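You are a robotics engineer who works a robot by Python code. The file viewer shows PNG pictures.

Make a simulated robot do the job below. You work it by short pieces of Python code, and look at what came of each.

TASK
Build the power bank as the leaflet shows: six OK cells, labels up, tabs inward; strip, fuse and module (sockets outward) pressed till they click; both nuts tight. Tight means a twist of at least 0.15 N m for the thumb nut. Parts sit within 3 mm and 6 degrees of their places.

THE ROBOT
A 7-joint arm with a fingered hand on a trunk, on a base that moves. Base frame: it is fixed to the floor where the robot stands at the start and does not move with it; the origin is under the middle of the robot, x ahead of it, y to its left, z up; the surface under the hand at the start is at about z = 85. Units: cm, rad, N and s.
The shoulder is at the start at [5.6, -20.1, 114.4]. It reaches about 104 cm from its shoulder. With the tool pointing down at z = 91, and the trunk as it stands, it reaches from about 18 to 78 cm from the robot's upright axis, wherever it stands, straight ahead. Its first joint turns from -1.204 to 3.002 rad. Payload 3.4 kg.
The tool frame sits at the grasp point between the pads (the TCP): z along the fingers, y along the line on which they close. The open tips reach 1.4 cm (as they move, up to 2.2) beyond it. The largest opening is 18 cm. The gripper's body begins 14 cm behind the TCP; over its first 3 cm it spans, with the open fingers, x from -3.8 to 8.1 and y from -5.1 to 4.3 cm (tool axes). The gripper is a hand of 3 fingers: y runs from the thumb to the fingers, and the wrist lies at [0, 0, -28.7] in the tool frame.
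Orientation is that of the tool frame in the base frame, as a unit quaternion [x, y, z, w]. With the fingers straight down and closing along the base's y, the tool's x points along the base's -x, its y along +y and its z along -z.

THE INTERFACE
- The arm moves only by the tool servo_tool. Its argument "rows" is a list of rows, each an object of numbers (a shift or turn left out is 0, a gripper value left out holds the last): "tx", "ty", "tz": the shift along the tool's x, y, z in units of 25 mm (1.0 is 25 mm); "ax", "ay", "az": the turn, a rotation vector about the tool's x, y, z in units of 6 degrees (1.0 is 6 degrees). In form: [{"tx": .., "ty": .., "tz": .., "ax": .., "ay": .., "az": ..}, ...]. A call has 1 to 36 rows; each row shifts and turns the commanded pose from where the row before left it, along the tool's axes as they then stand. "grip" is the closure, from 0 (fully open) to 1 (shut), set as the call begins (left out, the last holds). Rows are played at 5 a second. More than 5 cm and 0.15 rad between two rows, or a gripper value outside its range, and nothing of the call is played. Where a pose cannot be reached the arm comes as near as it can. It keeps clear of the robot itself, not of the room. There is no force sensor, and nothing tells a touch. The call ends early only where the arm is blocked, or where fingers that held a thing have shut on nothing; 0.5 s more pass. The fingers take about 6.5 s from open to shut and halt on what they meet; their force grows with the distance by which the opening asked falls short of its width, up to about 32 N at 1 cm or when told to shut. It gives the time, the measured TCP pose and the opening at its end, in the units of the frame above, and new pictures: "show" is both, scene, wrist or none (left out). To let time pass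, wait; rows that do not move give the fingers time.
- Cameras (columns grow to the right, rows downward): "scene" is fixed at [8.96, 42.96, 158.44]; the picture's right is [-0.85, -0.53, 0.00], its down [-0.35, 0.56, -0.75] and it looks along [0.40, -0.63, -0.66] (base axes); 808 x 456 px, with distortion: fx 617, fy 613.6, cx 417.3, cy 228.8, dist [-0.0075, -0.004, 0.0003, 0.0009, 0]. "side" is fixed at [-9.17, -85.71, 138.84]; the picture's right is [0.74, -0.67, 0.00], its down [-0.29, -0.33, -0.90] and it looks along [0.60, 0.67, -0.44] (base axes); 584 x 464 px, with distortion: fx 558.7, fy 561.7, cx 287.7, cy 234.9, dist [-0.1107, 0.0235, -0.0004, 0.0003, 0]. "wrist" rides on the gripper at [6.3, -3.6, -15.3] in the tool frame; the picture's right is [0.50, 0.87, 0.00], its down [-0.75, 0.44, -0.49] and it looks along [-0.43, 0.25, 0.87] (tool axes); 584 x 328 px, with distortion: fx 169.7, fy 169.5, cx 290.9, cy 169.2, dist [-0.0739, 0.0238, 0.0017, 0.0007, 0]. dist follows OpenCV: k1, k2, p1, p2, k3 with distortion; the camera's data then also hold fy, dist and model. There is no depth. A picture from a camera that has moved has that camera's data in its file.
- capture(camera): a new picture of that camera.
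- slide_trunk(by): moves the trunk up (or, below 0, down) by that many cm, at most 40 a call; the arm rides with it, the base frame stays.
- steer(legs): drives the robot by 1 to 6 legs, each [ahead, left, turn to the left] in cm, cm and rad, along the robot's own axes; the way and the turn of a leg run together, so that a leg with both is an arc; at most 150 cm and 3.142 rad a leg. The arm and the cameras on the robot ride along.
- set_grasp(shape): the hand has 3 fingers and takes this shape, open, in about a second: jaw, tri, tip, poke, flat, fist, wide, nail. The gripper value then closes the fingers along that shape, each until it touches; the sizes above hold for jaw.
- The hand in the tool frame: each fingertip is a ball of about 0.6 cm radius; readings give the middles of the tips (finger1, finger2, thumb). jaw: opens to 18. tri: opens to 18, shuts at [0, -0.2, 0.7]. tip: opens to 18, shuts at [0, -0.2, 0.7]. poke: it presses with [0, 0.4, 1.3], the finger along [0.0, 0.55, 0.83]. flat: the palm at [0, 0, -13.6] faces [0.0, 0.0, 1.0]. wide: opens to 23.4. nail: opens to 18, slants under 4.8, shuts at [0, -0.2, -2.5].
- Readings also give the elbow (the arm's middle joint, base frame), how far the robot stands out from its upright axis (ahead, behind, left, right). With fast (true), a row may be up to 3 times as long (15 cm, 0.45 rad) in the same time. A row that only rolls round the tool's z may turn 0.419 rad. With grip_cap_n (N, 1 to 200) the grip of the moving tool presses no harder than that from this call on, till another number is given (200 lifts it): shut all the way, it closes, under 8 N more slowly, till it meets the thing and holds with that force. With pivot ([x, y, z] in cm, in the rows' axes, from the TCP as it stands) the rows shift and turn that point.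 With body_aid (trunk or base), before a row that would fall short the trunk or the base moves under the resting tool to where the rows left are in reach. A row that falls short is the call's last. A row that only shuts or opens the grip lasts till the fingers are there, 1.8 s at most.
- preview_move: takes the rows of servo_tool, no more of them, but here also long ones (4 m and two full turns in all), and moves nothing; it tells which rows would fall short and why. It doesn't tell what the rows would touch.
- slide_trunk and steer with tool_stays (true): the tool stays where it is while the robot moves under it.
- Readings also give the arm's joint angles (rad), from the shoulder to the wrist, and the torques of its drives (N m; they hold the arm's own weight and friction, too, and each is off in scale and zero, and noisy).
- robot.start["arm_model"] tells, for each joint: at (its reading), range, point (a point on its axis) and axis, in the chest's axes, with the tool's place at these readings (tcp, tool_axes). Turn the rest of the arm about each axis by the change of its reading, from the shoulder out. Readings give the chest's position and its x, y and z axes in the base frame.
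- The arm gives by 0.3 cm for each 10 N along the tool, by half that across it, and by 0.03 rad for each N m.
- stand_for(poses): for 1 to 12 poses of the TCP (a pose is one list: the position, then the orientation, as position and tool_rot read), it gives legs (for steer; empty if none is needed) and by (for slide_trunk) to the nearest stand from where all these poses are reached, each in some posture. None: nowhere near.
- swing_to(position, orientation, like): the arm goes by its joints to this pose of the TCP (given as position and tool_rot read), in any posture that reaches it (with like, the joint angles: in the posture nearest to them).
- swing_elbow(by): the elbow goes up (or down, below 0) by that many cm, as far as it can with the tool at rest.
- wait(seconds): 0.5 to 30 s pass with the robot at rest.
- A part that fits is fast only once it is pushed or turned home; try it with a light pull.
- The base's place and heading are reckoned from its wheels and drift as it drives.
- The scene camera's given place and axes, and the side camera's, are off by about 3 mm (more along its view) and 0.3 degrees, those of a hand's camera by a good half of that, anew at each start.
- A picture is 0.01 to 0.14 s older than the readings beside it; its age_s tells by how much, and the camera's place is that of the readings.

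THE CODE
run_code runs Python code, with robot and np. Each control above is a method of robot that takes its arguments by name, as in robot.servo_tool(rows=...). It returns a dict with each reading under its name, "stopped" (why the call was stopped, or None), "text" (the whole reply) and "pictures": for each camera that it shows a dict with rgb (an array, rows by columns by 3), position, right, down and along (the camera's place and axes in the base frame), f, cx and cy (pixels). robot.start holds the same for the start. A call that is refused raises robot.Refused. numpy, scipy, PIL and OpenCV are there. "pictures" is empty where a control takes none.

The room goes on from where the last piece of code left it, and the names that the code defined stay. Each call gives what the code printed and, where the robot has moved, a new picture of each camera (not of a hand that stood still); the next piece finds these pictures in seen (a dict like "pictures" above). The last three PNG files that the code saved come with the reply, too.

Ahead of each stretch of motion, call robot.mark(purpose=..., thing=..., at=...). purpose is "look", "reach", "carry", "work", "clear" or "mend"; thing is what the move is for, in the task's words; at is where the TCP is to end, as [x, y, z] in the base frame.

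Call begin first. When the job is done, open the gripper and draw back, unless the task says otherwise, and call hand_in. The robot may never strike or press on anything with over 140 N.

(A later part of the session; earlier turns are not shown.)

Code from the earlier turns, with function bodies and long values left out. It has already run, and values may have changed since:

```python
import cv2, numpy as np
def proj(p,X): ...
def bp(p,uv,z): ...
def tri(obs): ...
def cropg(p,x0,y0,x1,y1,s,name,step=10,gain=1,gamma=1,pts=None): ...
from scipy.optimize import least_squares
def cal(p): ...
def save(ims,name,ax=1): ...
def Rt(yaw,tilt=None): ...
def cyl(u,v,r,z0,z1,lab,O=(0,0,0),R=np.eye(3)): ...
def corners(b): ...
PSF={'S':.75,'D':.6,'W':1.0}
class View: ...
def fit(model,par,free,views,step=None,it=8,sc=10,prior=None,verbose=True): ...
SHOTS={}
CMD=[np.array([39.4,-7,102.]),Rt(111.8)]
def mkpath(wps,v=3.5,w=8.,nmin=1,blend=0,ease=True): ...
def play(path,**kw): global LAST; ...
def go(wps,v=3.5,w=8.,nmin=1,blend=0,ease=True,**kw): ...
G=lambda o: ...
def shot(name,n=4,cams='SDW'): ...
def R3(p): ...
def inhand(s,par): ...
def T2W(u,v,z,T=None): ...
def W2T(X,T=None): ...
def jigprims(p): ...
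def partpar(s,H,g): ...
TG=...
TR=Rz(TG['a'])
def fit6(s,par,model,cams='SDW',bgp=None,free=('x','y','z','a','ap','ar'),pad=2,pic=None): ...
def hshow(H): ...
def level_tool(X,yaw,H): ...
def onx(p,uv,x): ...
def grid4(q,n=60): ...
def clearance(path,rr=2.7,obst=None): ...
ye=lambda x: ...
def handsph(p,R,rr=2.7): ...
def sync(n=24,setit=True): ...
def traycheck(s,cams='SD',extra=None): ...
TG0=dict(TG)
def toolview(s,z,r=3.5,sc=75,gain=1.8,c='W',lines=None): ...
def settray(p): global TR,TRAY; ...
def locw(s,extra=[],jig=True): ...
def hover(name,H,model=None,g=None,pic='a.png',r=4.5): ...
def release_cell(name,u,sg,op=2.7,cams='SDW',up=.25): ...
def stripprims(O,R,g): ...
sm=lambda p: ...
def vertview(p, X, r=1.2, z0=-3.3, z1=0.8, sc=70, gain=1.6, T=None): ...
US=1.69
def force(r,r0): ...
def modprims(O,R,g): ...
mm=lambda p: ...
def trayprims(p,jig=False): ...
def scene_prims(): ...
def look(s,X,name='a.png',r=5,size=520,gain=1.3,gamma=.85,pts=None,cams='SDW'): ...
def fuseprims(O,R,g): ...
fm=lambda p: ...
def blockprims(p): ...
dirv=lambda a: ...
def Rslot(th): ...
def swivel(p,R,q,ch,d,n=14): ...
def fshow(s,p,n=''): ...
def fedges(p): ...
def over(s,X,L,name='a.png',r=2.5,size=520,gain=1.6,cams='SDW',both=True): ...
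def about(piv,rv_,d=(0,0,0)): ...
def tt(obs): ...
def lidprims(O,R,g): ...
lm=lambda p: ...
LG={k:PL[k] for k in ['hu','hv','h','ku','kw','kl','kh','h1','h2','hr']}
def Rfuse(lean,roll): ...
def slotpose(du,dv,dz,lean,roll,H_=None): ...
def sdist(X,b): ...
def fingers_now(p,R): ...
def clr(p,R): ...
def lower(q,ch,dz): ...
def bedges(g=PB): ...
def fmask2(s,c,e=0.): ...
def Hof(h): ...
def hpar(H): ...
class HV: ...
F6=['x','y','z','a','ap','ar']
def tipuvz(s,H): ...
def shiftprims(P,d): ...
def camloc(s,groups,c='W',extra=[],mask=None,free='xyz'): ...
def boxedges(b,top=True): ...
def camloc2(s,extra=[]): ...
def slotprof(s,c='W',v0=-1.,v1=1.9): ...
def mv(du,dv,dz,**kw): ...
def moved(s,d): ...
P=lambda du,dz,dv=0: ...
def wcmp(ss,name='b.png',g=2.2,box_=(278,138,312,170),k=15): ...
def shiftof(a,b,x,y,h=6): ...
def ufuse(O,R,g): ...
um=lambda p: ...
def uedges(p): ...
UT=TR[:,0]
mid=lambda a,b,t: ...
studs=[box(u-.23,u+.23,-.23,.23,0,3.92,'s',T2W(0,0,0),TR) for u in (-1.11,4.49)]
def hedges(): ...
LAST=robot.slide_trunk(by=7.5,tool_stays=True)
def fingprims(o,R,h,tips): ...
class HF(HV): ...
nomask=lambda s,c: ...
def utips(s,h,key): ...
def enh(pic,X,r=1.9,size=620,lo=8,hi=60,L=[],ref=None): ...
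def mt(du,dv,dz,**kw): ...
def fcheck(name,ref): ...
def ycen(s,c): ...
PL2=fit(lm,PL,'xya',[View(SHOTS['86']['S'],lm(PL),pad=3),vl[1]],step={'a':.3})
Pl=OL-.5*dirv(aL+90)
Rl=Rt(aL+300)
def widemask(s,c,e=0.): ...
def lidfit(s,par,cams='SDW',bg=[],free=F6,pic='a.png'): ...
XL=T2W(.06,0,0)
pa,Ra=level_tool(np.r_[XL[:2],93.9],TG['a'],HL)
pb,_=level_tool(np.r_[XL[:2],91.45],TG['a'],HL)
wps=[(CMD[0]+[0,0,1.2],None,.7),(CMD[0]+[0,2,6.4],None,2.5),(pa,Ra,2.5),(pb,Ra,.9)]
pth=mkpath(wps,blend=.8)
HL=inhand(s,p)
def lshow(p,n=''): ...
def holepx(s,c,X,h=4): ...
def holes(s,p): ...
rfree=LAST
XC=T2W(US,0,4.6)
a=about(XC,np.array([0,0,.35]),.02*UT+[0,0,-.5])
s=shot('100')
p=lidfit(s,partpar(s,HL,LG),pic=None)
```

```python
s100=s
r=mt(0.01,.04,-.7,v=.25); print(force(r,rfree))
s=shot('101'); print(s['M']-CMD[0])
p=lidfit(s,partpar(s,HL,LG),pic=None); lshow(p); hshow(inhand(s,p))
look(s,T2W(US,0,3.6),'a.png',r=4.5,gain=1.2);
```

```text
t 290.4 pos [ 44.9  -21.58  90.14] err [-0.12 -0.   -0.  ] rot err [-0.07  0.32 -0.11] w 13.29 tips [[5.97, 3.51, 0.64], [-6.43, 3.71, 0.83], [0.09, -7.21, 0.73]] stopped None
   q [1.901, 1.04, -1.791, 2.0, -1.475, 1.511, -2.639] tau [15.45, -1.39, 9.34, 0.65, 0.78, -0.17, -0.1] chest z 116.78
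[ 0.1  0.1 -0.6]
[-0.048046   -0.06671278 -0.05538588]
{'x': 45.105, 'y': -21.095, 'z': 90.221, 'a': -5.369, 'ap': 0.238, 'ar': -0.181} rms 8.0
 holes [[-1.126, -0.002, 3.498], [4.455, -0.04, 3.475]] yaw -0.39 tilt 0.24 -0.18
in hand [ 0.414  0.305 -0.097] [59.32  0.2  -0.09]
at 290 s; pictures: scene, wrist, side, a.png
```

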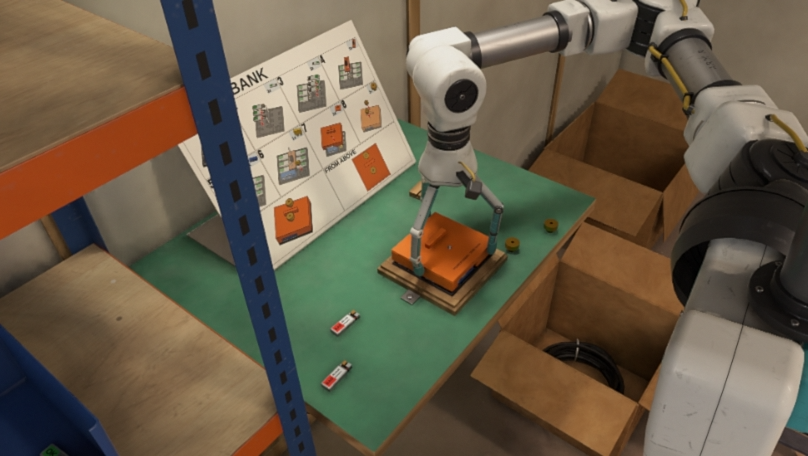

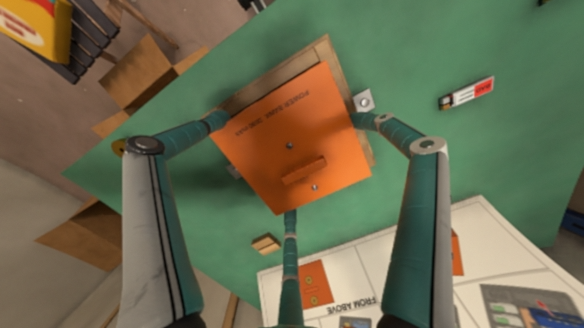

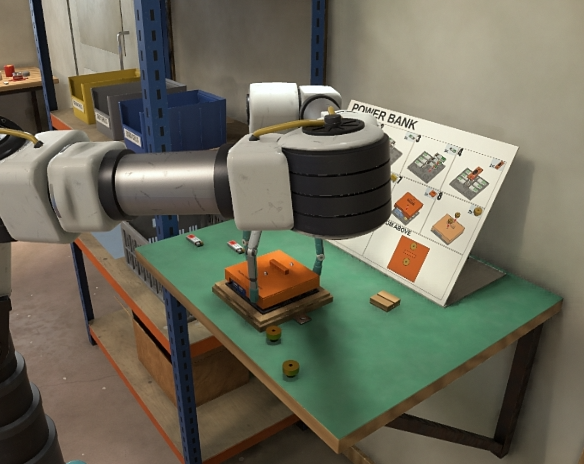

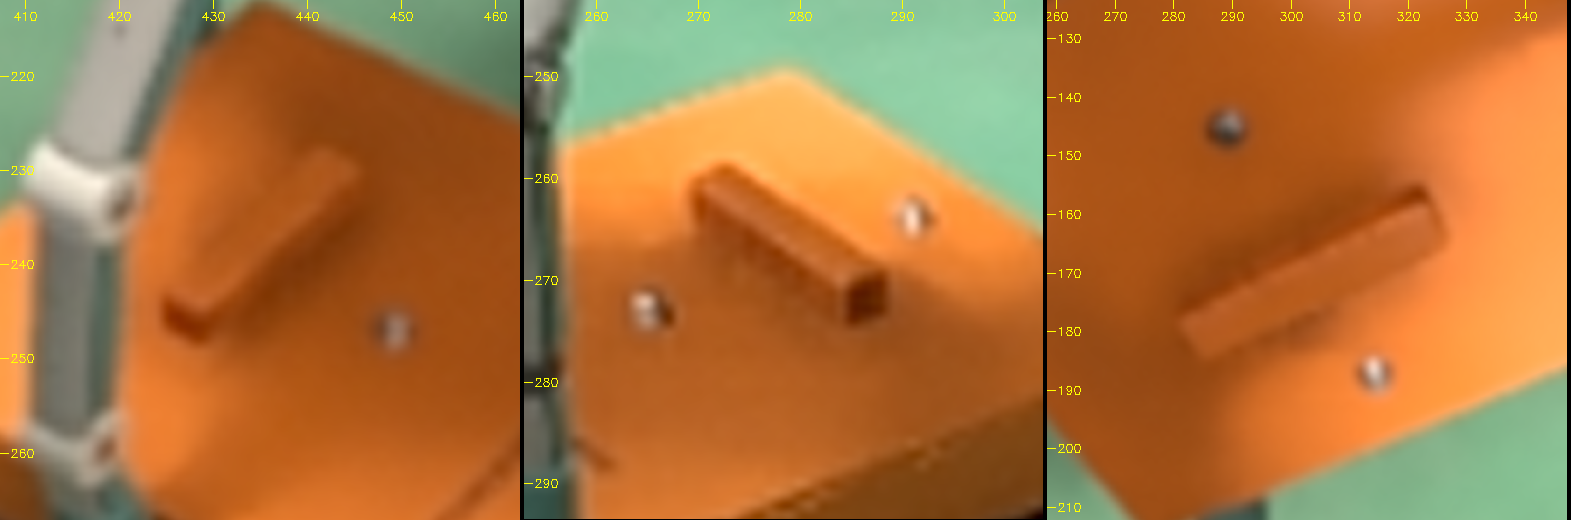

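```python
a=about(T2W(US,0,3.5),np.array([0,0,.3]),.02*UT+[0,0,-1.2])
r=go([a],v=.35); print(force(r,rfree))
s=shot('102'); print(s['M']-CMD[0])
p=lidfit(s,partpar(s,HL,LG),bg=jigprims(TG0)[:5],pic=None); lshow(p); hshow(inhand(s,p))
look(s,T2W(0,0,1.5),'a.png',r=10,gain=1.5,size=780,cams='SD');
```

```text
t 292.3 pos [ 45.01 -21.62  89.15] err [-0.03 -0.03  0.21] rot err [-0.1   0.06 -0.15] w 13.28 tips [[5.94, 3.5, 0.71], [-6.46, 3.74, 0.58], [0.09, -7.21, 0.73]] stopped None
   q [1.883, 1.04, -1.794, 1.998, -1.491, 1.496, -2.648] tau [13.26, -1.15, 6.77, 1.15, 0.37, -0.16, -0.21] chest z 116.84
[0.8 0.7 5.2]
[ 0.05016638 -0.03949799  0.23857532]
{'x': 45.195, 'y': -21.106, 'z': 89.319, 'a': -5.187, 'ap': 0.04, 'ar': -0.182} rms 6.9
 holes [[-1.036, -0.008, 2.592], [4.546, -0.029, 2.588]] yaw -0.21 tilt 0.04 -0.18
in hand [ 0.427  0.32  -0.14 ] [58.99  0.05 -0.06]
at 292 s; pictures: scene, wrist, side, a.png
```

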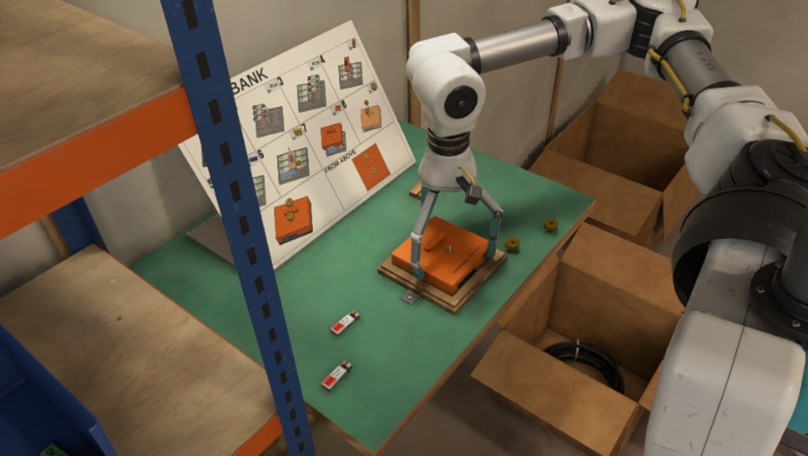

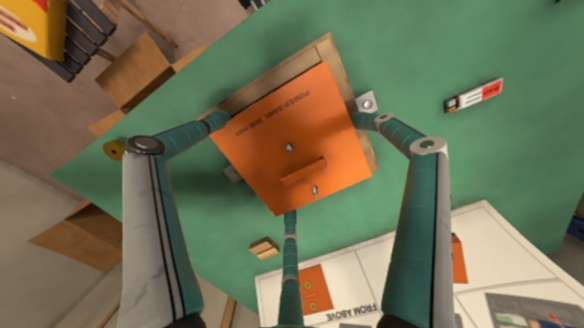

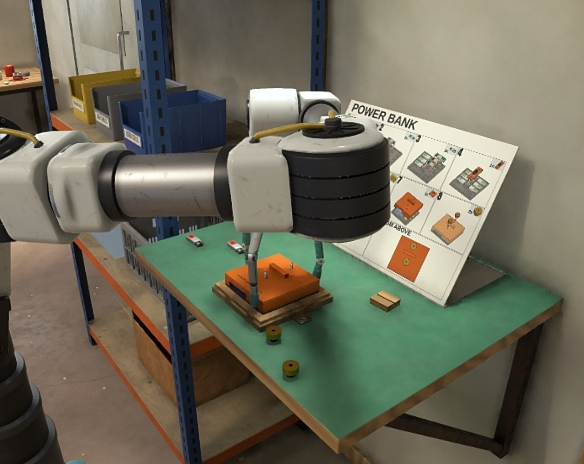

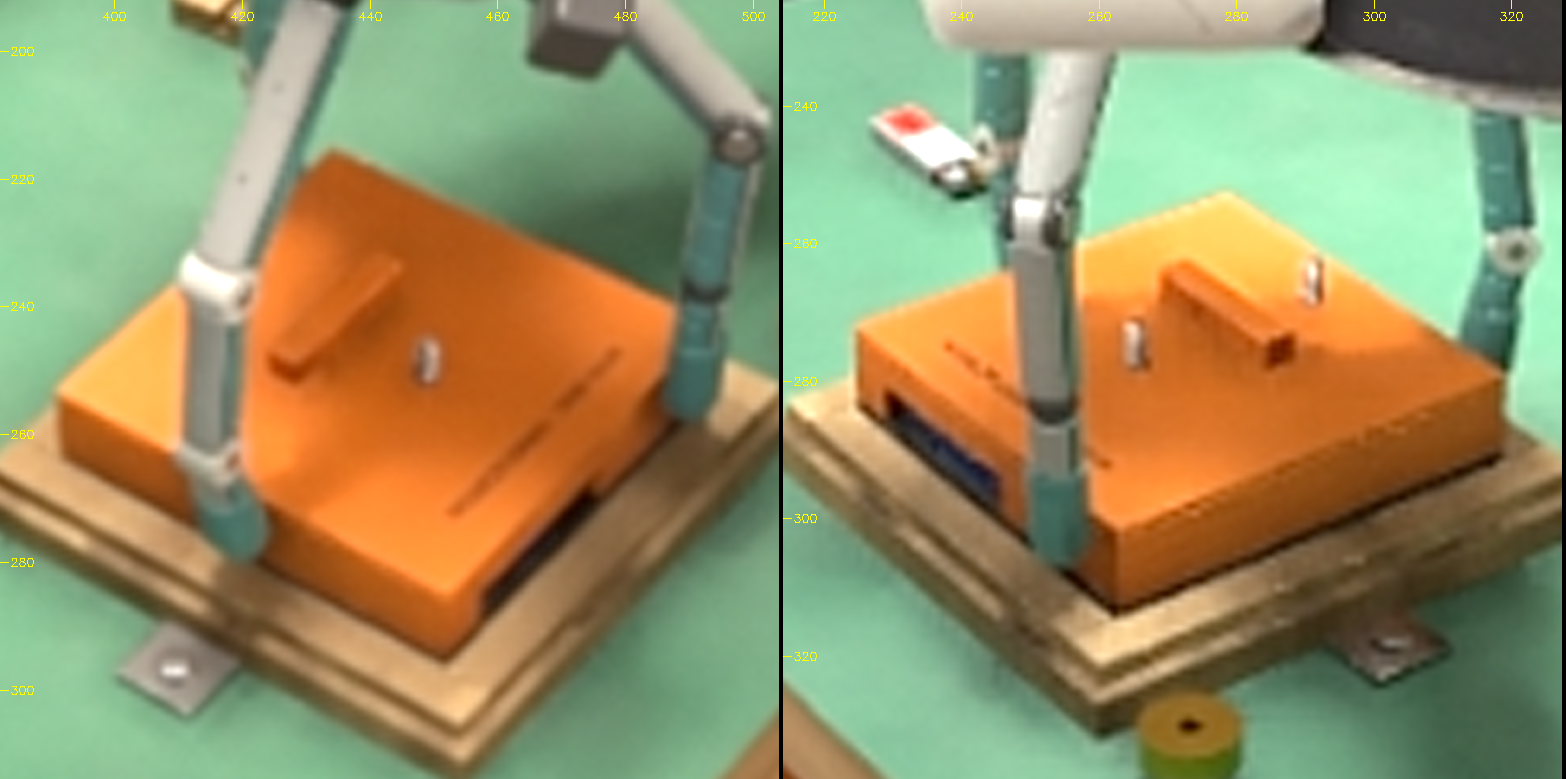

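```python
s102=s; PLs=dict(p)
def E3(b):
    c=corners(b); L=[]
    for i in range(8):
        for j in range(i):
            d=np.abs((c[i]-c[j])@b[5])
            if (d>1e-6).sum()==1: L.append(np.linspace(c[i],c[j],12))
    return L
rim=jigprims(dict(TG,ju=0,jv=0))[5:]
L=sum([E3(b) for b in rim],[])
a=[over(SHOTS[k],X,L,None,r=2.,cams='W',gain=1.8,size=380) for k,X in (('97',T2W(-5,-5.5,.2)),('72',T2W(5.3,-5.3,.2)),('71',T2W(-5,-5.5,.2)),('87',T2W(-5,5.5,.2)))]
save(a,'a.png')
save([cropg(SHOTS['78']['W'],195,25,260,100,9,None,10,1,1),cropg(SHOTS['84']['W'],0,0,125,145,4.66,None,20,1,1)],'b.png');
```

```text
at 292 s; pictures: a.png, b.png
```

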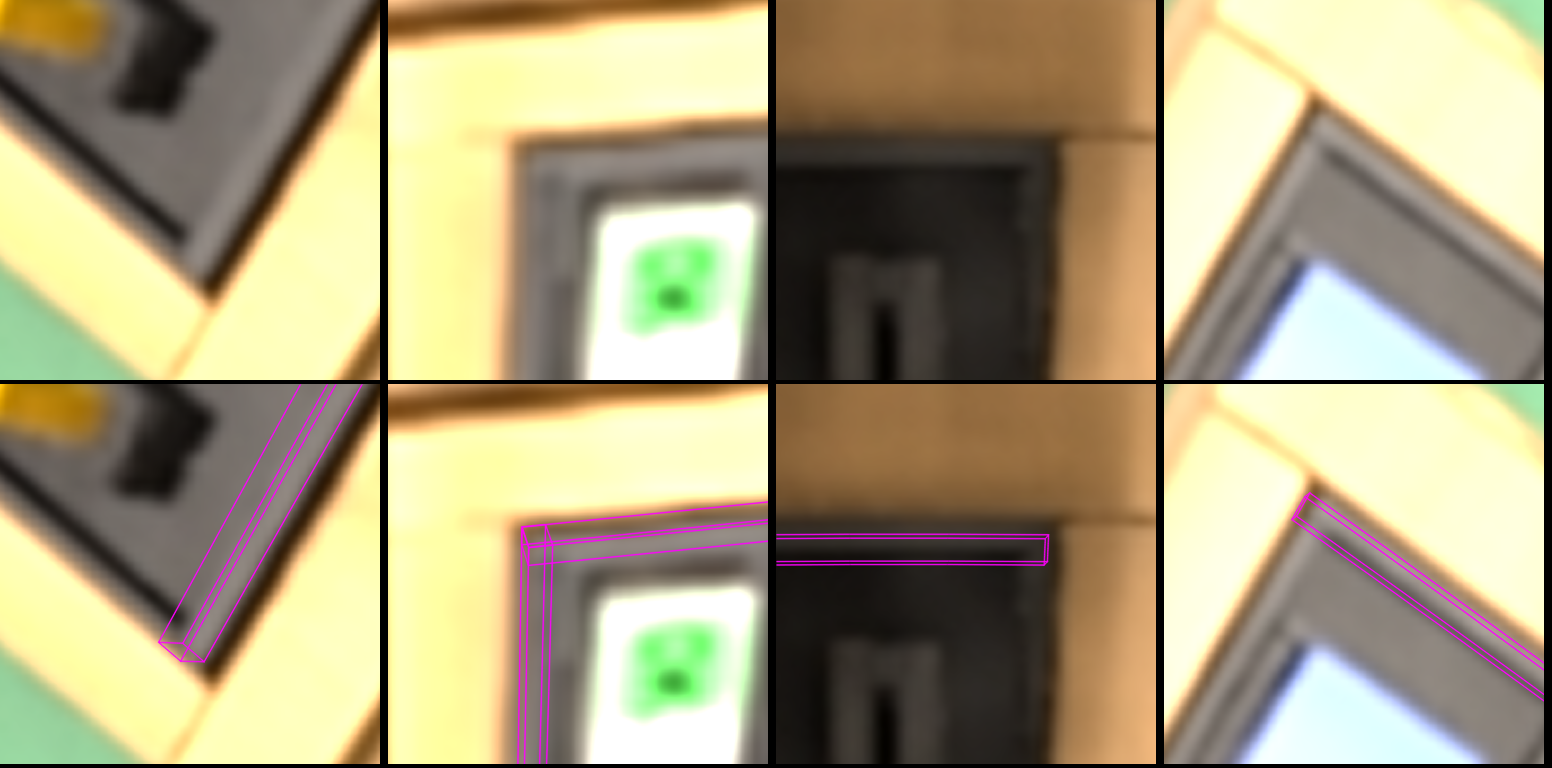

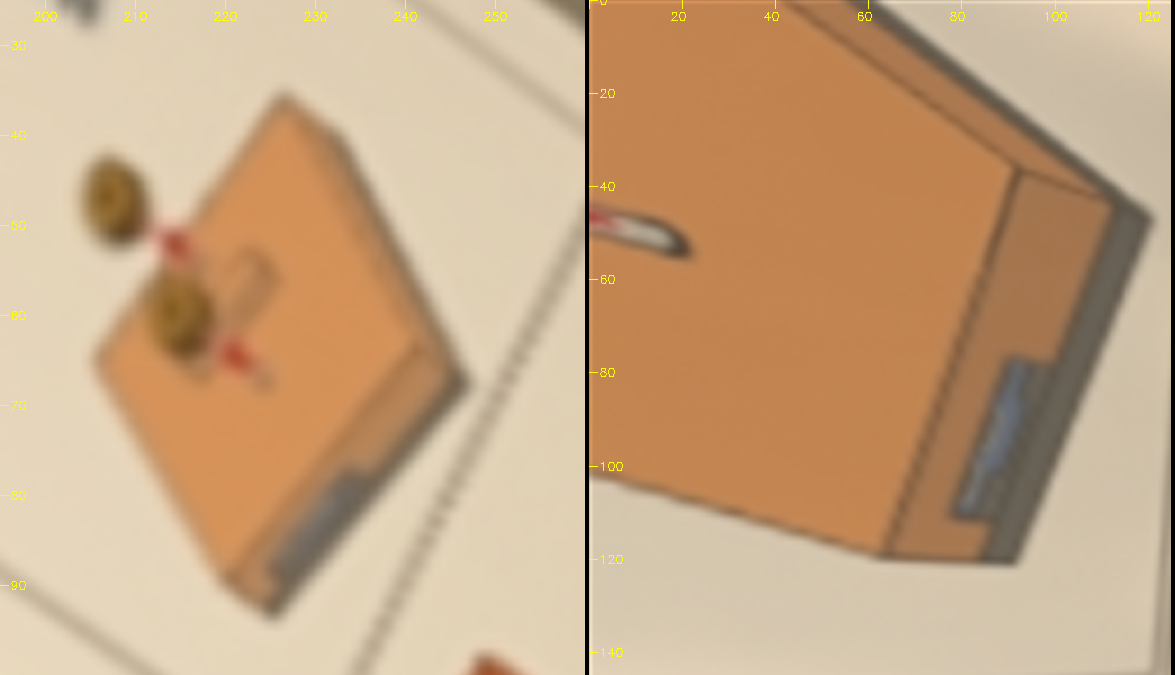

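```python
def nutprims(O,R,g):
    return [cyl(0,0,g['r'],-g['hh'],0,('nside','nside','ntop'),O,R),cyl(0,0,g['rc'],-g['h'],-g['hh'],('ncol',)*3,O,R),cyl(0,0,g['hr'],0,.004,('nhole',)*3,O,R)]
nm=lambda p: nutprims([p['x'],p['y'],p['z']],R3(p),p)
NG=dict(r=1.3,hh=1.,rc=.8,h=1.75,hr=.25)
PA=dict(NG,x=37.18,y=-30.91,z=86.9,a=0,ap=0,ar=0); PBn=dict(NG,x=33.53,y=-38.96,z=86.9,a=0,ap=0,ar=0)
res=[]
for P_,ks in ((PA,['72','84','63']),(PBn,['72','97','73'])):
    vv=[View(SHOTS['86']['S'],nm(P_),pad=2),View(SHOTS['86']['D'],nm(P_),pad=2)]+[View(SHOTS[k]['W'],nm(P_),pad=2) for k in ks[:2]]
    q=fit(nm,P_,['x','y','z','r','hh','rc','h','hr'],vv,it=10); P_.update(q); res.append(save([v.resid(nm(q),5 if v.kind!='W' else 3) for v in vv],None,0))
save(res,'a.png')
save([look(SHOTS['86'],[PBn['x'],PBn['y'],86.1],None,r=2.5,cams='D'),look(SHOTS['72'],[PBn['x'],PBn['y'],86.1],None,r=3.2,cams='W',gain=1),look(SHOTS['84'],[PA['x'],PA['y'],86.1],None,r=2.5,cams='W')],'b.png');
```

```text
{'x': 37.169, 'y': -30.95, 'z': 86.888, 'r': 1.181, 'hh': 1.082, 'rc': 0.897, 'h': 1.547, 'hr': 0.223} rms 9.7
{'x': 33.517, 'y': -39.034, 'z': 86.883, 'r': 1.264, 'hh': 0.902, 'rc': 0.786, 'h': 1.638, 'hr': 0.215} rms 7.5
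at 292 s; pictures: a.png, b.png
```

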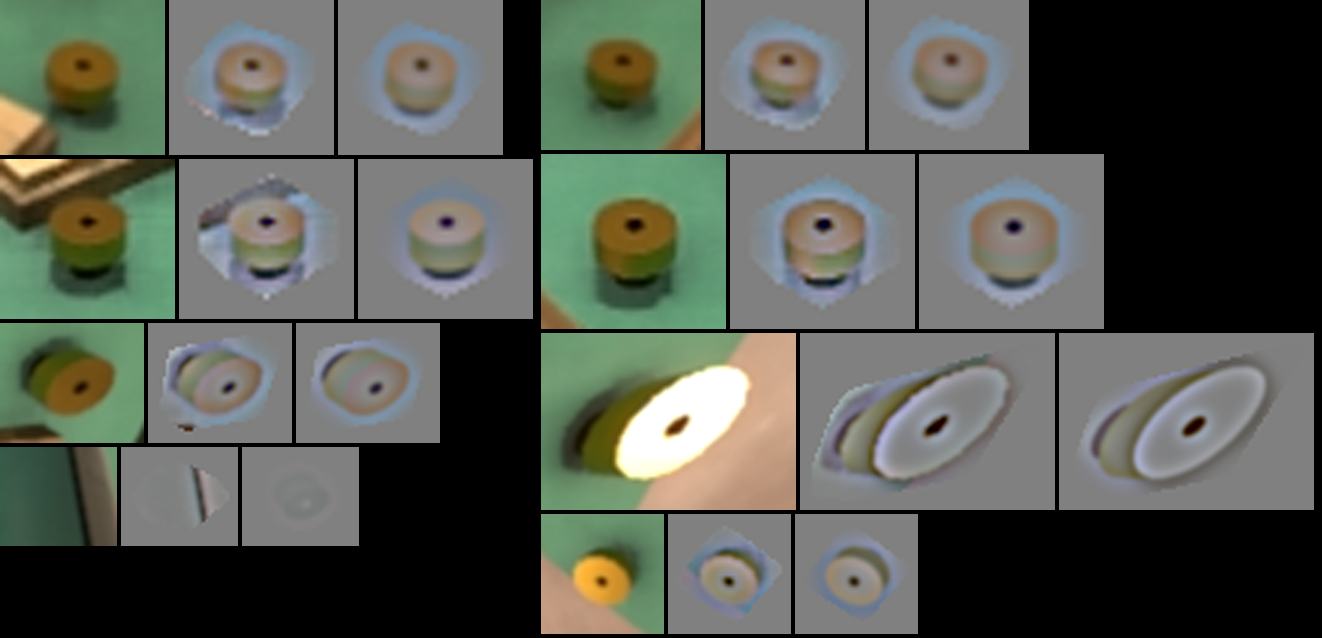

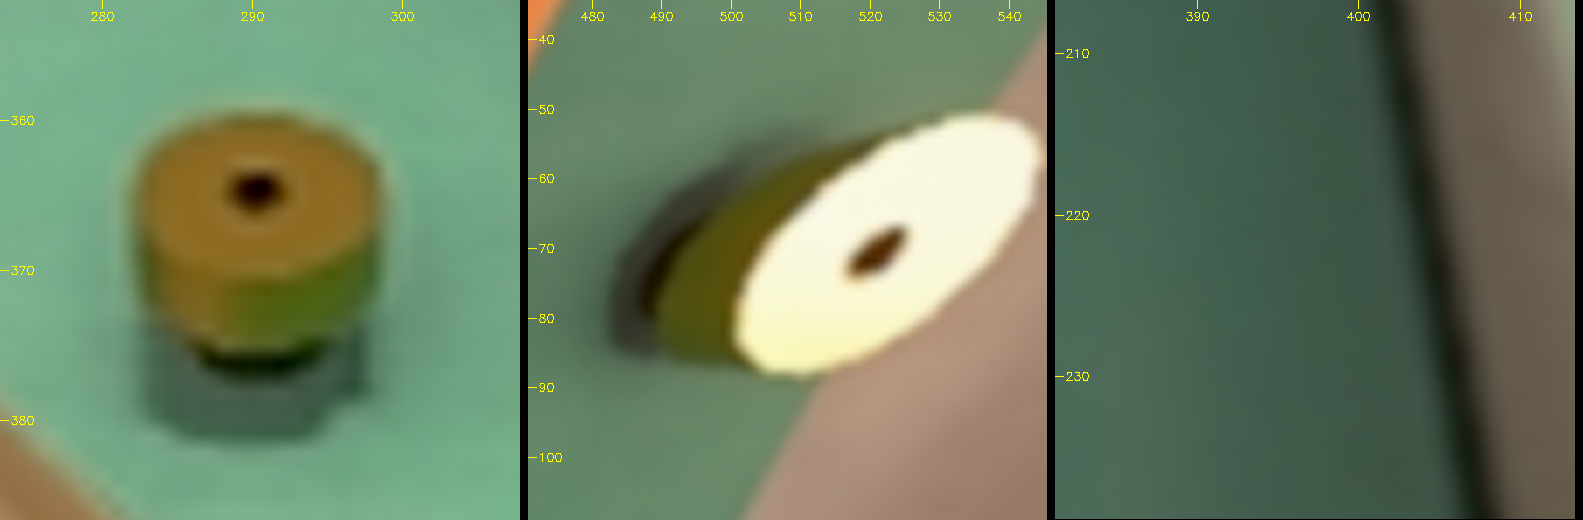

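```python
NG.update(r=1.25,hh=.95,rc=.76,h=1.72,hr=.22); PA.update(NG); PBn.update(NG)
robot.mark(purpose='clear',thing='lid',at=list(map(float,CMD[0]+[0,0,3.3])))
p0=CMD[0].copy(); R0_=CMD[1].copy()
r=play([(p0,R0_),(p0+[0,0,.5],R0_),(p0+[0,0,1.6],R0_),(p0+[0,0,2.8],R0_),(p0+[0,0,3.5],R0_)],grip=G(15.2))
XA=np.array([PA['x'],PA['y'],0]); robot.mark(purpose='reach',thing='thumb nut',at=list(map(float,XA+[0,0,87.15])))
wps=[(CMD[0]+[-1.5,-2,.8],Rt(283),1.2),(XA+[0,0,93],Rt(235),1.2),(XA+[0,0,89.2],Rt(235),.7)]
pth=mkpath(wps,blend=1)
obs=studs+lm(PLs)[:2]
for i,(pp,RR) in enumerate(pth):
    hh=handsph(pp,RR,max(2.5,8.2-.277*(i+1))); print(pp.round(2),[round(float((sdist(hh[:,:3],b)-hh[:,3]).min()),2) for b in obs])
r=go(wps,blend=1,grip=G(3.7),grip_cap_n=8)
s=shot('103'); print(s['M']-CMD[0])
for c in ('W','S','SW'): 
    q=fit6(s,PA,nm,c,free='xy'); print(c,round(q['x'],3),round(q['y'],3))
look(s,XA+[0,0,86.9],'a.png',r=5);
```

```text
t 294.6 pos [ 45.03 -21.55  92.35] err [-0.01  0.04 -0.09] rot err [-0.04  0.16  0.  ] w 15.25 tips [[7.03, 4.2, 0.82], [-7.19, 4.01, 0.69], [0.04, -8.17, 0.57]] stopped None
   q [1.922, 1.042, -1.756, 1.991, -1.443, 1.555, -2.655] tau [16.04, -2.42, 8.97, 0.0, 0.87, -0.1, -0.17] chest z 116.77
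[ 44.88 -21.81  92.53] [6.5, 4.41, 1.91, 4.68]
[ 44.38 -22.48  92.8 ] [5.59, 5.17, 2.11, 3.85]
[ 43.69 -23.38  93.09] [4.44, 5.77, 2.44, 2.92]
[ 42.95 -24.27  93.21] [3.25, 4.89, 2.55, 2.22]
[ 42.18 -25.17  93.19] [2.1, 4.27, 2.53, 2.02]
[ 41.4  -26.06  93.16] [1.34, 4.11, 2.49, 2.08]
[ 40.63 -26.95  93.13] [1.34, 4.3, 2.46, 2.21]
[ 39.86 -27.85  93.1 ] [2.25, 4.71, 2.42, 2.42]
[ 39.08 -28.74  93.07] [3.52, 5.42, 2.39, 3.14]
[ 38.31 -29.63  93.04] [4.87, 6.49, 2.35, 4.17]
[ 37.6  -30.45  92.96] [6.19, 7.73, 2.5, 5.28]
[ 37.23 -30.89  92.59] [6.8, 8.44, 2.59, 5.79]
[ 37.17 -30.95  91.95] [6.72, 8.54, 2.27, 5.69]
[ 37.17 -30.95  91.26] [6.61, 8.6, 2.0, 5.57]
[ 37.17 -30.95  90.57] [6.58, 8.7, 1.81, 5.54]
[ 37.17 -30.95  89.88] [6.62, 8.76, 1.62, 5.59]
[ 37.17 -30.95  89.37] [6.68, 8.82, 1.51, 5.68]
[ 37.17 -30.95  89.2 ] [6.77, 8.94, 1.56, 5.84]
t 298.6 pos [ 37.22 -30.95  89.27] err [ 0.05 -0.    0.07] rot err [ 0.26  0.   -0.13] w 3.67 tips [[2.04, 1.18, 0.77], [-2.1, 1.18, 0.68], [0.05, -2.51, 0.65]] stopped None
   q [1.948, 1.415, -1.829, 2.192, -1.527, 1.56, -1.758] tau [9.64, -4.12, 7.82, 0.63, 0.68, -0.28, -0.13] chest z 116.71
[ 0.09278234 -0.03433945  0.01254641]
W 37.179 -30.943
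S 37.159 -30.904
SW 37.172 -30.944
at 299 s; pictures: scene, wrist, side, a.png
```

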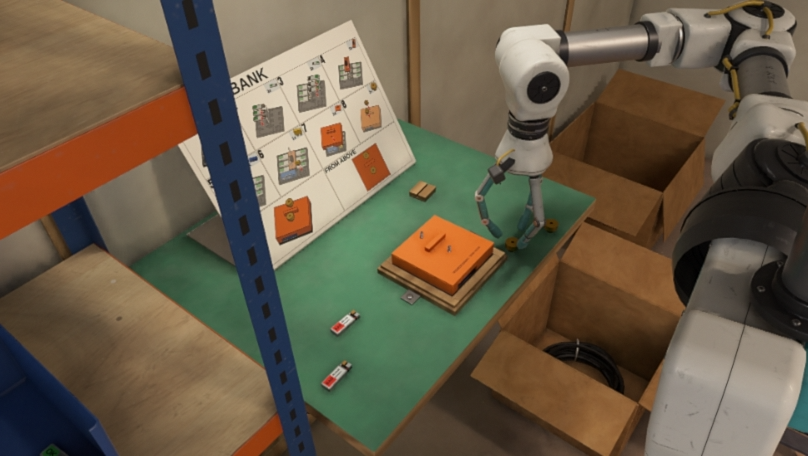

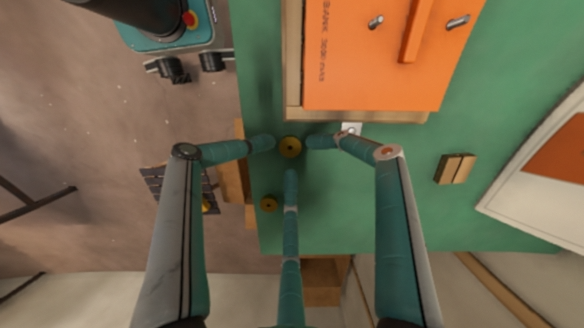

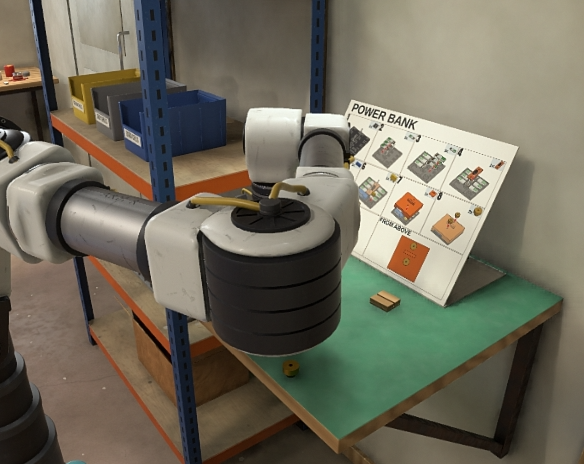

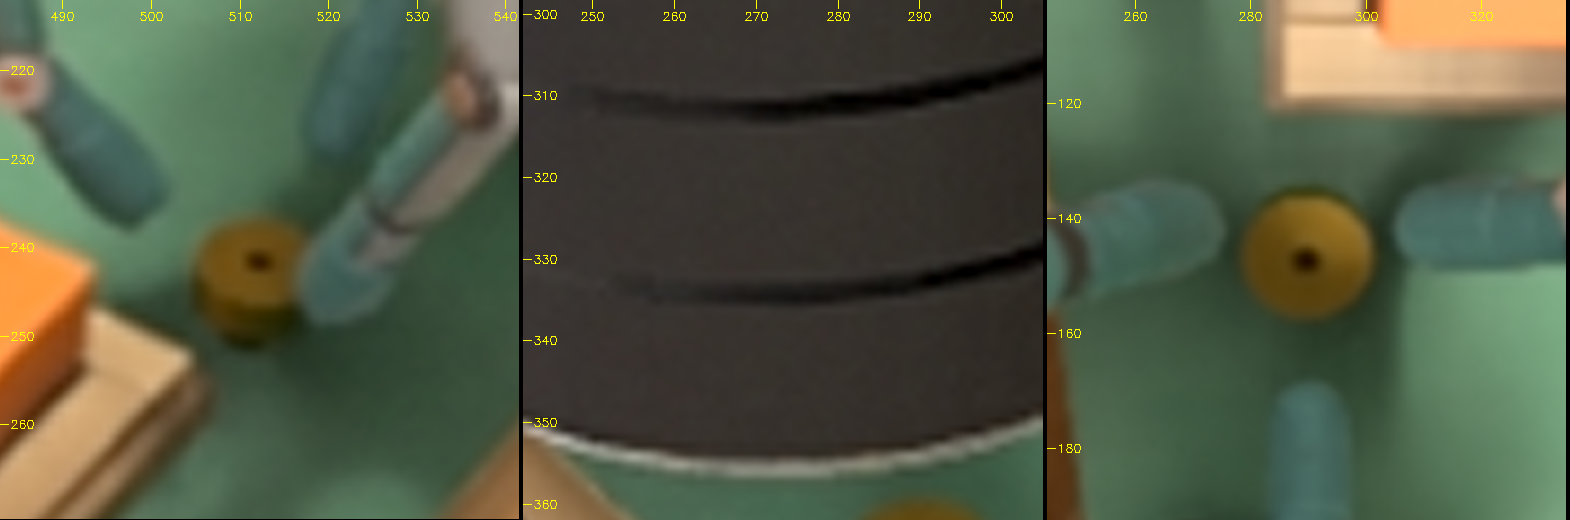

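```python
def nutprims(O,R,g):
    return [cyl(0,0,g['r'],-g['hh'],0,('nside','nside','ntop'),O,R),cyl(0,0,g['rc'],-g['h'],-g['hh'],('ncol',)*3,O,R),cyl(0,0,g['hr'],g['ho'],g['ho']+.004,('nhole',)*3,O,R)]
PBn['ho']=.15; PBn['z']=86.8
vv=[View(SHOTS['86']['S'],nm(PBn),pad=2),View(SHOTS['86']['D'],nm(PBn),pad=2)]+[View(SHOTS[k]['W'],nm(PBn),pad=2) for k in ('72','97','103')]
PBn=fit(nm,PBn,['x','y','z','r','hh','rc','h','hr','ho'],vv,it=12)
NG={k:PBn[k] for k in ('r','hh','rc','h','hr','ho')}; PA.update(NG,z=PBn['z'])
PA=fit6(s,PA,nm,'SW',free='xyz'); print({k:round(PA[k],3) for k in 'xyz'})
def studprims(g):
    P=[]
    for i in (1,2):
        O=np.array([g['x%d'%i],g['y%d'%i],0]); P+=[cyl(0,0,g['sr'],PLs['z'],g['zt']-g['tl'],('st',)*3,O)]+[cyl(0,0,g['sr']*f,PLs['z'],g['zt']-g['tl']*t,('st',)*3,O) for f,t in ((.8,.66),(.55,.33),(.3,0))]
    return P
vv=[View(s[c],lm(PLs),pad=3,ss=3) for c in 'SW']
PLs=fit(lambda g: jigprims(TG0)[:5]+lm(g)[:2],PLs,F6,vv,it=8,step={'a':.3,'ap':.4,'ar':.4}); lshow(PLs)
O=np.array([PLs[k] for k in 'xyz']); X1,X2=[O+R3(PLs)@[PLs[k],0,0] for k in ('h1','h2')]
L=[np.array([np.r_[X[:2],PLs['z']],np.r_[X[:2],90.65]]) for X in (X1,X2)]
save([over(t,X+[0,0,.7],L,None,r=1.6,size=300,gain=1.1,cams=c) for X in (X1,X2) for t,c in ((s,'SW'),(s102,'D'))],'a.png');
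```

```text
{'x': 33.517, 'y': -39.034, 'z': 86.879, 'r': 1.264, 'hh': 0.874, 'rc': 0.793, 'h': 1.647, 'hr': 0.218, 'ho': 0.015} rms 7.5
{'x': np.float64(37.171), 'y': np.float64(-30.965), 'z': np.float64(86.836)}
{'x': 45.21, 'y': -21.115, 'z': 89.362, 'a': -4.8, 'ap': -0.561, 'ar': -0.416} rms 4.9
 holes [[-1.02, -0.024, 2.623], [4.562, -0.007, 2.677]] yaw 0.18 tilt -0.56 -0.42
at 299 s; pictures: a.png
```

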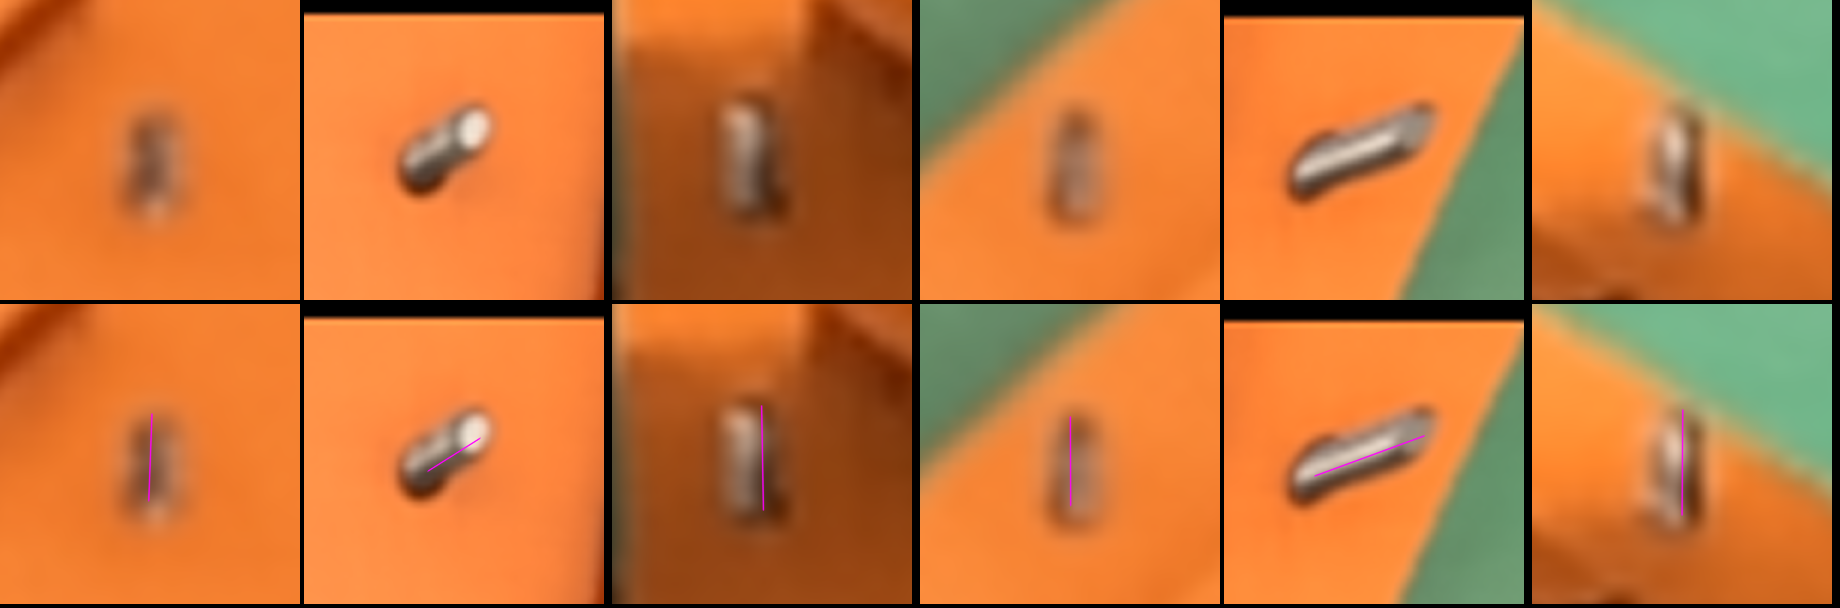

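```python
ZL=89.32
def studm(g): 
    return [cyl(0,0,g['sr'],ZL-.1,g['zt'],('sts','sts','stt'),[g['x'],g['y'],0]),cyl(0,0,.27,ZL-.004,ZL,('lh',)*3,[g['hx'],g['hy'],0])]
class CV(View):
    # chroma only: orange lid against grey stud
    def resid(s,prims,show=False,psf=None):
        L,ids=s.labels(prims); h,w=s.im.shape[:2]; y=(s.im[...,0]-s.im[...,2])
        a=cv2.resize(cv2.GaussianBlur(cv2.resize((L>0).astype(np.float32),(2*w,2*h),interpolation=cv2.INTER_AREA),(0,0),(psf or PSF[s.kind])*2),(w,h),interpolation=cv2.INTER_AREA)
        U,V=np.meshgrid(np.arange(w)-w/2,np.arange(h)-h/2); A=np.stack([1-a,a,U*(1-a),V*(1-a)],-1)[s.m]
        return A@np.linalg.lstsq(A,y[s.m],rcond=None)[0]-y[s.m]
STUD=[]
for X in (X1,X2):
    g=dict(x=X[0]-.05,y=X[1],hx=X[0],hy=X[1],zt=90.6,sr=.2,psfS=.9,psfD=.8,psfW=.8)
    vv=[CV(t[c],studm(g),pad=2) for t,c in ((s,'S'),(s,'W'),(s102,'D'),(s102,'W'))]
    g=fit(studm,g,['x','y','zt','hx','hy','sr','psfS','psfD','psfW'],vv,it=12); STUD.append(g); print(W2T([g['x'],g['y'],g['zt']]).round(3))
    for v in vv: q=fit(lambda d: shiftprims(studm(g),np.array([d['x'],d['y'],0])),dict(g,x=0,y=0),'xy',[v])
r=go([(np.array([37.17,-30.95,87.1]),Rt(235))],v=.9)
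r=play([(CMD[0].copy(),CMD[1].copy())],grip=G(1.0),grip_cap_n=8)
s=shot('104'); print(s['M']-CMD[0])
q=fit6(s,PA,nm,'W',free='xy'); HN=inhand(s,q); hshow(HN)
look(s,XA+[0,0,86.6],'a.png',r=3.5,cams='SW',gain=1.6);
```

```text
{'x': 43.981, 'y': -20.958, 'zt': 90.467, 'hx': 44.038, 'hy': -21.002, 'sr': 0.251, 'psfS': 1.349, 'psfD': 1.338, 'psfW': 1.598} rms 5.9
[-1.079  0.03   3.739]
{'x': 0.002, 'y': -0.06} rms 3.5
{'x': 0.004, 'y': 0.006} rms 4.0
{'x': 0.014, 'y': 0.059} rms 5.2
{'x': 0.059, 'y': -0.077} rms 3.6
{'x': 49.593, 'y': -21.454, 'zt': 90.478, 'hx': 49.614, 'hy': -21.404, 'sr': 0.244, 'psfS': 1.245, 'psfD': 0.626, 'psfW': 1.434} rms 16.7
[4.555 0.022 3.75 ]
{'x': -0.046, 'y': -0.05} rms 6.4
{'x': 0.014, 'y': 0.007} rms 6.8
{'x': -0.049, 'y': 0.011} rms 36.3
{'x': 0.034, 'y': -0.121} rms 3.4
t 299.8 pos [ 37.06 -30.92  87.02] err [-0.11  0.03 -0.08] rot err [ 0.26  0.   -0.13] w 3.67 tips [[2.04, 1.18, 0.77], [-2.1, 1.18, 0.68], [0.05, -2.51, 0.65]] stopped None
   q [1.908, 1.415, -1.845, 2.194, -1.566, 1.518, -1.754] tau [9.31, -3.47, 8.16, 1.77, 0.69, -0.27, -0.05] chest z 116.71
t 301.1 pos [ 37.09 -30.94  86.97] err [-0.08  0.01 -0.13] rot err [ 0.26  0.   -0.13] w 2.26 tips [[1.38, 0.88, 0.71], [-1.35, 0.82, 0.63], [0.05, -1.49, 0.58]] stopped None
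   q [1.906, 1.415, -1.847, 2.194, -1.567, 1.517, -1.756] tau [9.85, -3.04, 8.45, 1.4, 0.81, -0.22, -0.07] chest z 116.71
[ 0.0389405  -0.02695438 -0.05562581]
in hand [-0.055  0.163  0.247] [125.17   0.02  -0.17]
at 301 s; pictures: scene, wrist, side, a.png
```

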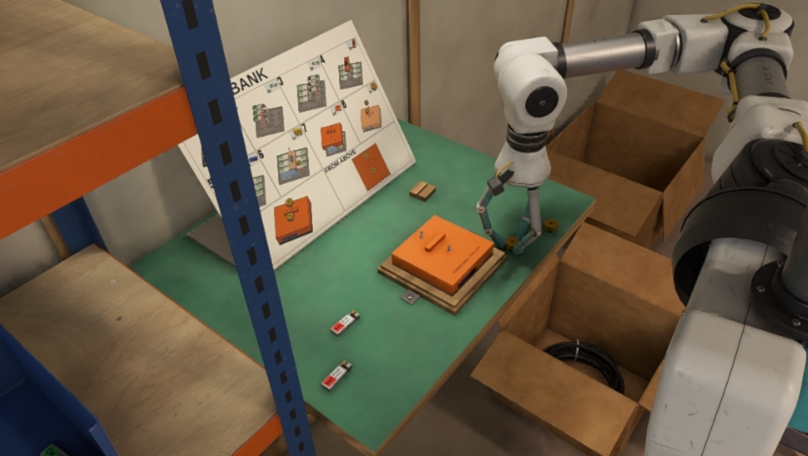

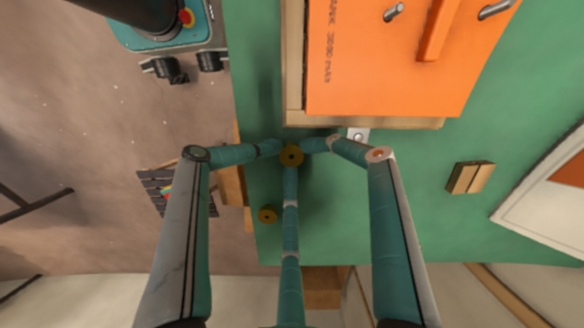

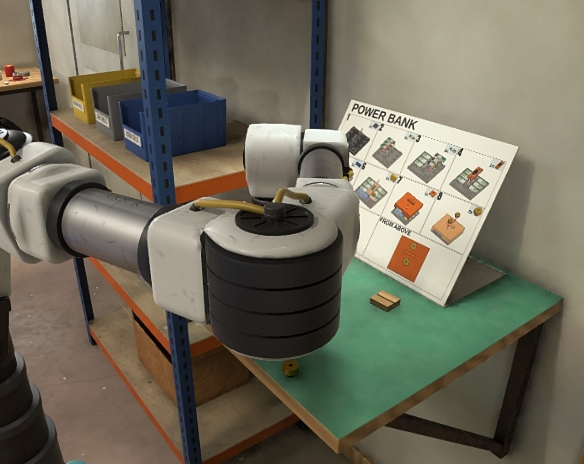

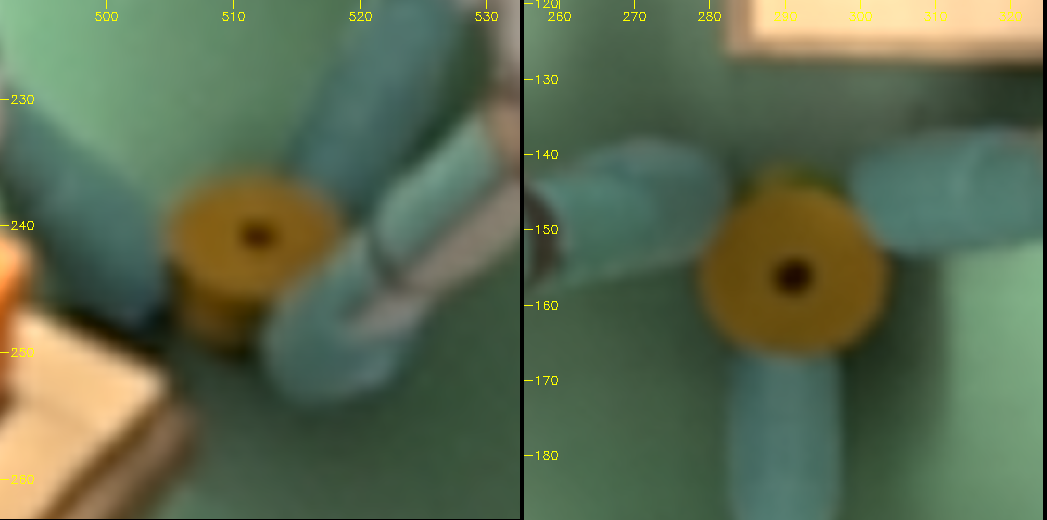

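```python
S1=np.array([43.99,-20.98,0]); S2=np.array([49.58,-21.47,0])
robot.mark(purpose='carry',thing='thumb nut',at=list(map(float,S1+[0,0,92.2])))
wps=[(CMD[0]+[0,0,1.5],None,.9),(CMD[0]+[.6,.8,5.6],None,2.2),(S1+[0,0,93.9],Rt(272),2.2),(S1+[0,0,93.0],Rt(272),.5)]
pth=mkpath(wps,blend=.8)
for pp,RR in pth: print(pp.round(2),[round(float(sdist(pp+[0,0,-1.1],b))-1.3,2) for b in obs])
r=go(wps,blend=.8)
def nutcheck(name,St,pic=True,z=None,free=('x','y','z','ap','ar')):
    global HN
    s=shot(name); p=partpar(s,HN,NG); p.update(a=TG['a'],ap=0,ar=0)
    if z: p.update(x=St[0],y=St[1],z=z)
    bg=lm(PLs)[:2]+studm(STUD[0])[:1]+studm(STUD[1])[:1]
    p=fit6(s,p,nm,bgp=bg,free='xyz'); q=fit6(s,p,nm,bgp=bg,free=free)
    f=lambda p:((np.array([p[k] for k in 'xyz'])-St)@TR).round(3)
    print('M-CMD',((s['M']-CMD[0])@TR).round(3),'nut top',f(p),f(q),round(q['ap'],1),round(q['ar'],1),[(c,f(fit6(s,p,nm,c,bgp=bg,free='xy'))[:2].tolist()) for c in 'SDW'])
    if not z: HN=inhand(s,p); hshow(HN)
    if pic: look(s,[p['x'],p['y'],p['z']-1.2],'a.png',r=3.2,gain=1.4)
    return s,p
s,p=nutcheck('105',S1)
```

```text
[ 37.17 -30.95  87.31] [10.41, 13.93, 3.46, 10.77]
[ 37.17 -30.95  87.93] [10.39, 13.91, 3.36, 10.62]
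[ 37.27 -30.81  89.19] [10.22, 13.75, 3.18, 10.26]
[ 37.54 -30.46  91.08] [9.78, 13.33, 2.82, 9.77]
[ 38.13 -29.61  92.51] [8.77, 12.37, 2.43, 8.85]
[ 39.2  -28.05  92.98] [6.95, 10.66, 1.62, 7.18]
[ 40.37 -26.31  93.2 ] [4.93, 8.82, 1.46, 5.42]
[ 41.55 -24.58  93.43] [3.01, 7.11, 1.7, 3.91]
[ 42.72 -22.85  93.66] [1.37, 5.62, 1.93, 2.93]
[ 43.68 -21.44  93.75] [0.71, 4.65, 2.03, 2.35]
[ 43.99 -20.98  93.46] [0.41, 4.3, 1.74, 1.96]
[ 43.99 -20.98  93.11] [0.07, 4.21, 1.4, 1.74]
[ 43.99 -20.98  93.  ] [-0.05, 4.18, 1.28, 1.67]
t 304.3 pos [ 43.88 -20.95  92.97] err [-0.11  0.03 -0.03] rot err [0.16 0.   0.11] w 2.27 tips [[1.38, 0.88, 0.71], [-1.44, 0.83, 0.62], [-0.05, -1.55, 0.74]] stopped None
   q [1.948, 1.04, -1.765, 2.028, -1.428, 1.555, -2.204] tau [14.92, -2.02, 8.98, 0.29, 0.66, -0.21, -0.13] chest z 116.74
M-CMD [-0.118 -0.042 -0.09 ] nut top [ 0.069  0.012 92.823] [ 0.065  0.029 92.868] 5.3 2.5 [('S', [0.028, 0.1]), ('D', [0.018, 0.169]), ('W', [0.076, 0.002])]
in hand [0.012 0.106 0.149] [83.04 -0.03  0.01]
at 304 s; pictures: scene, wrist, side, a.png
```

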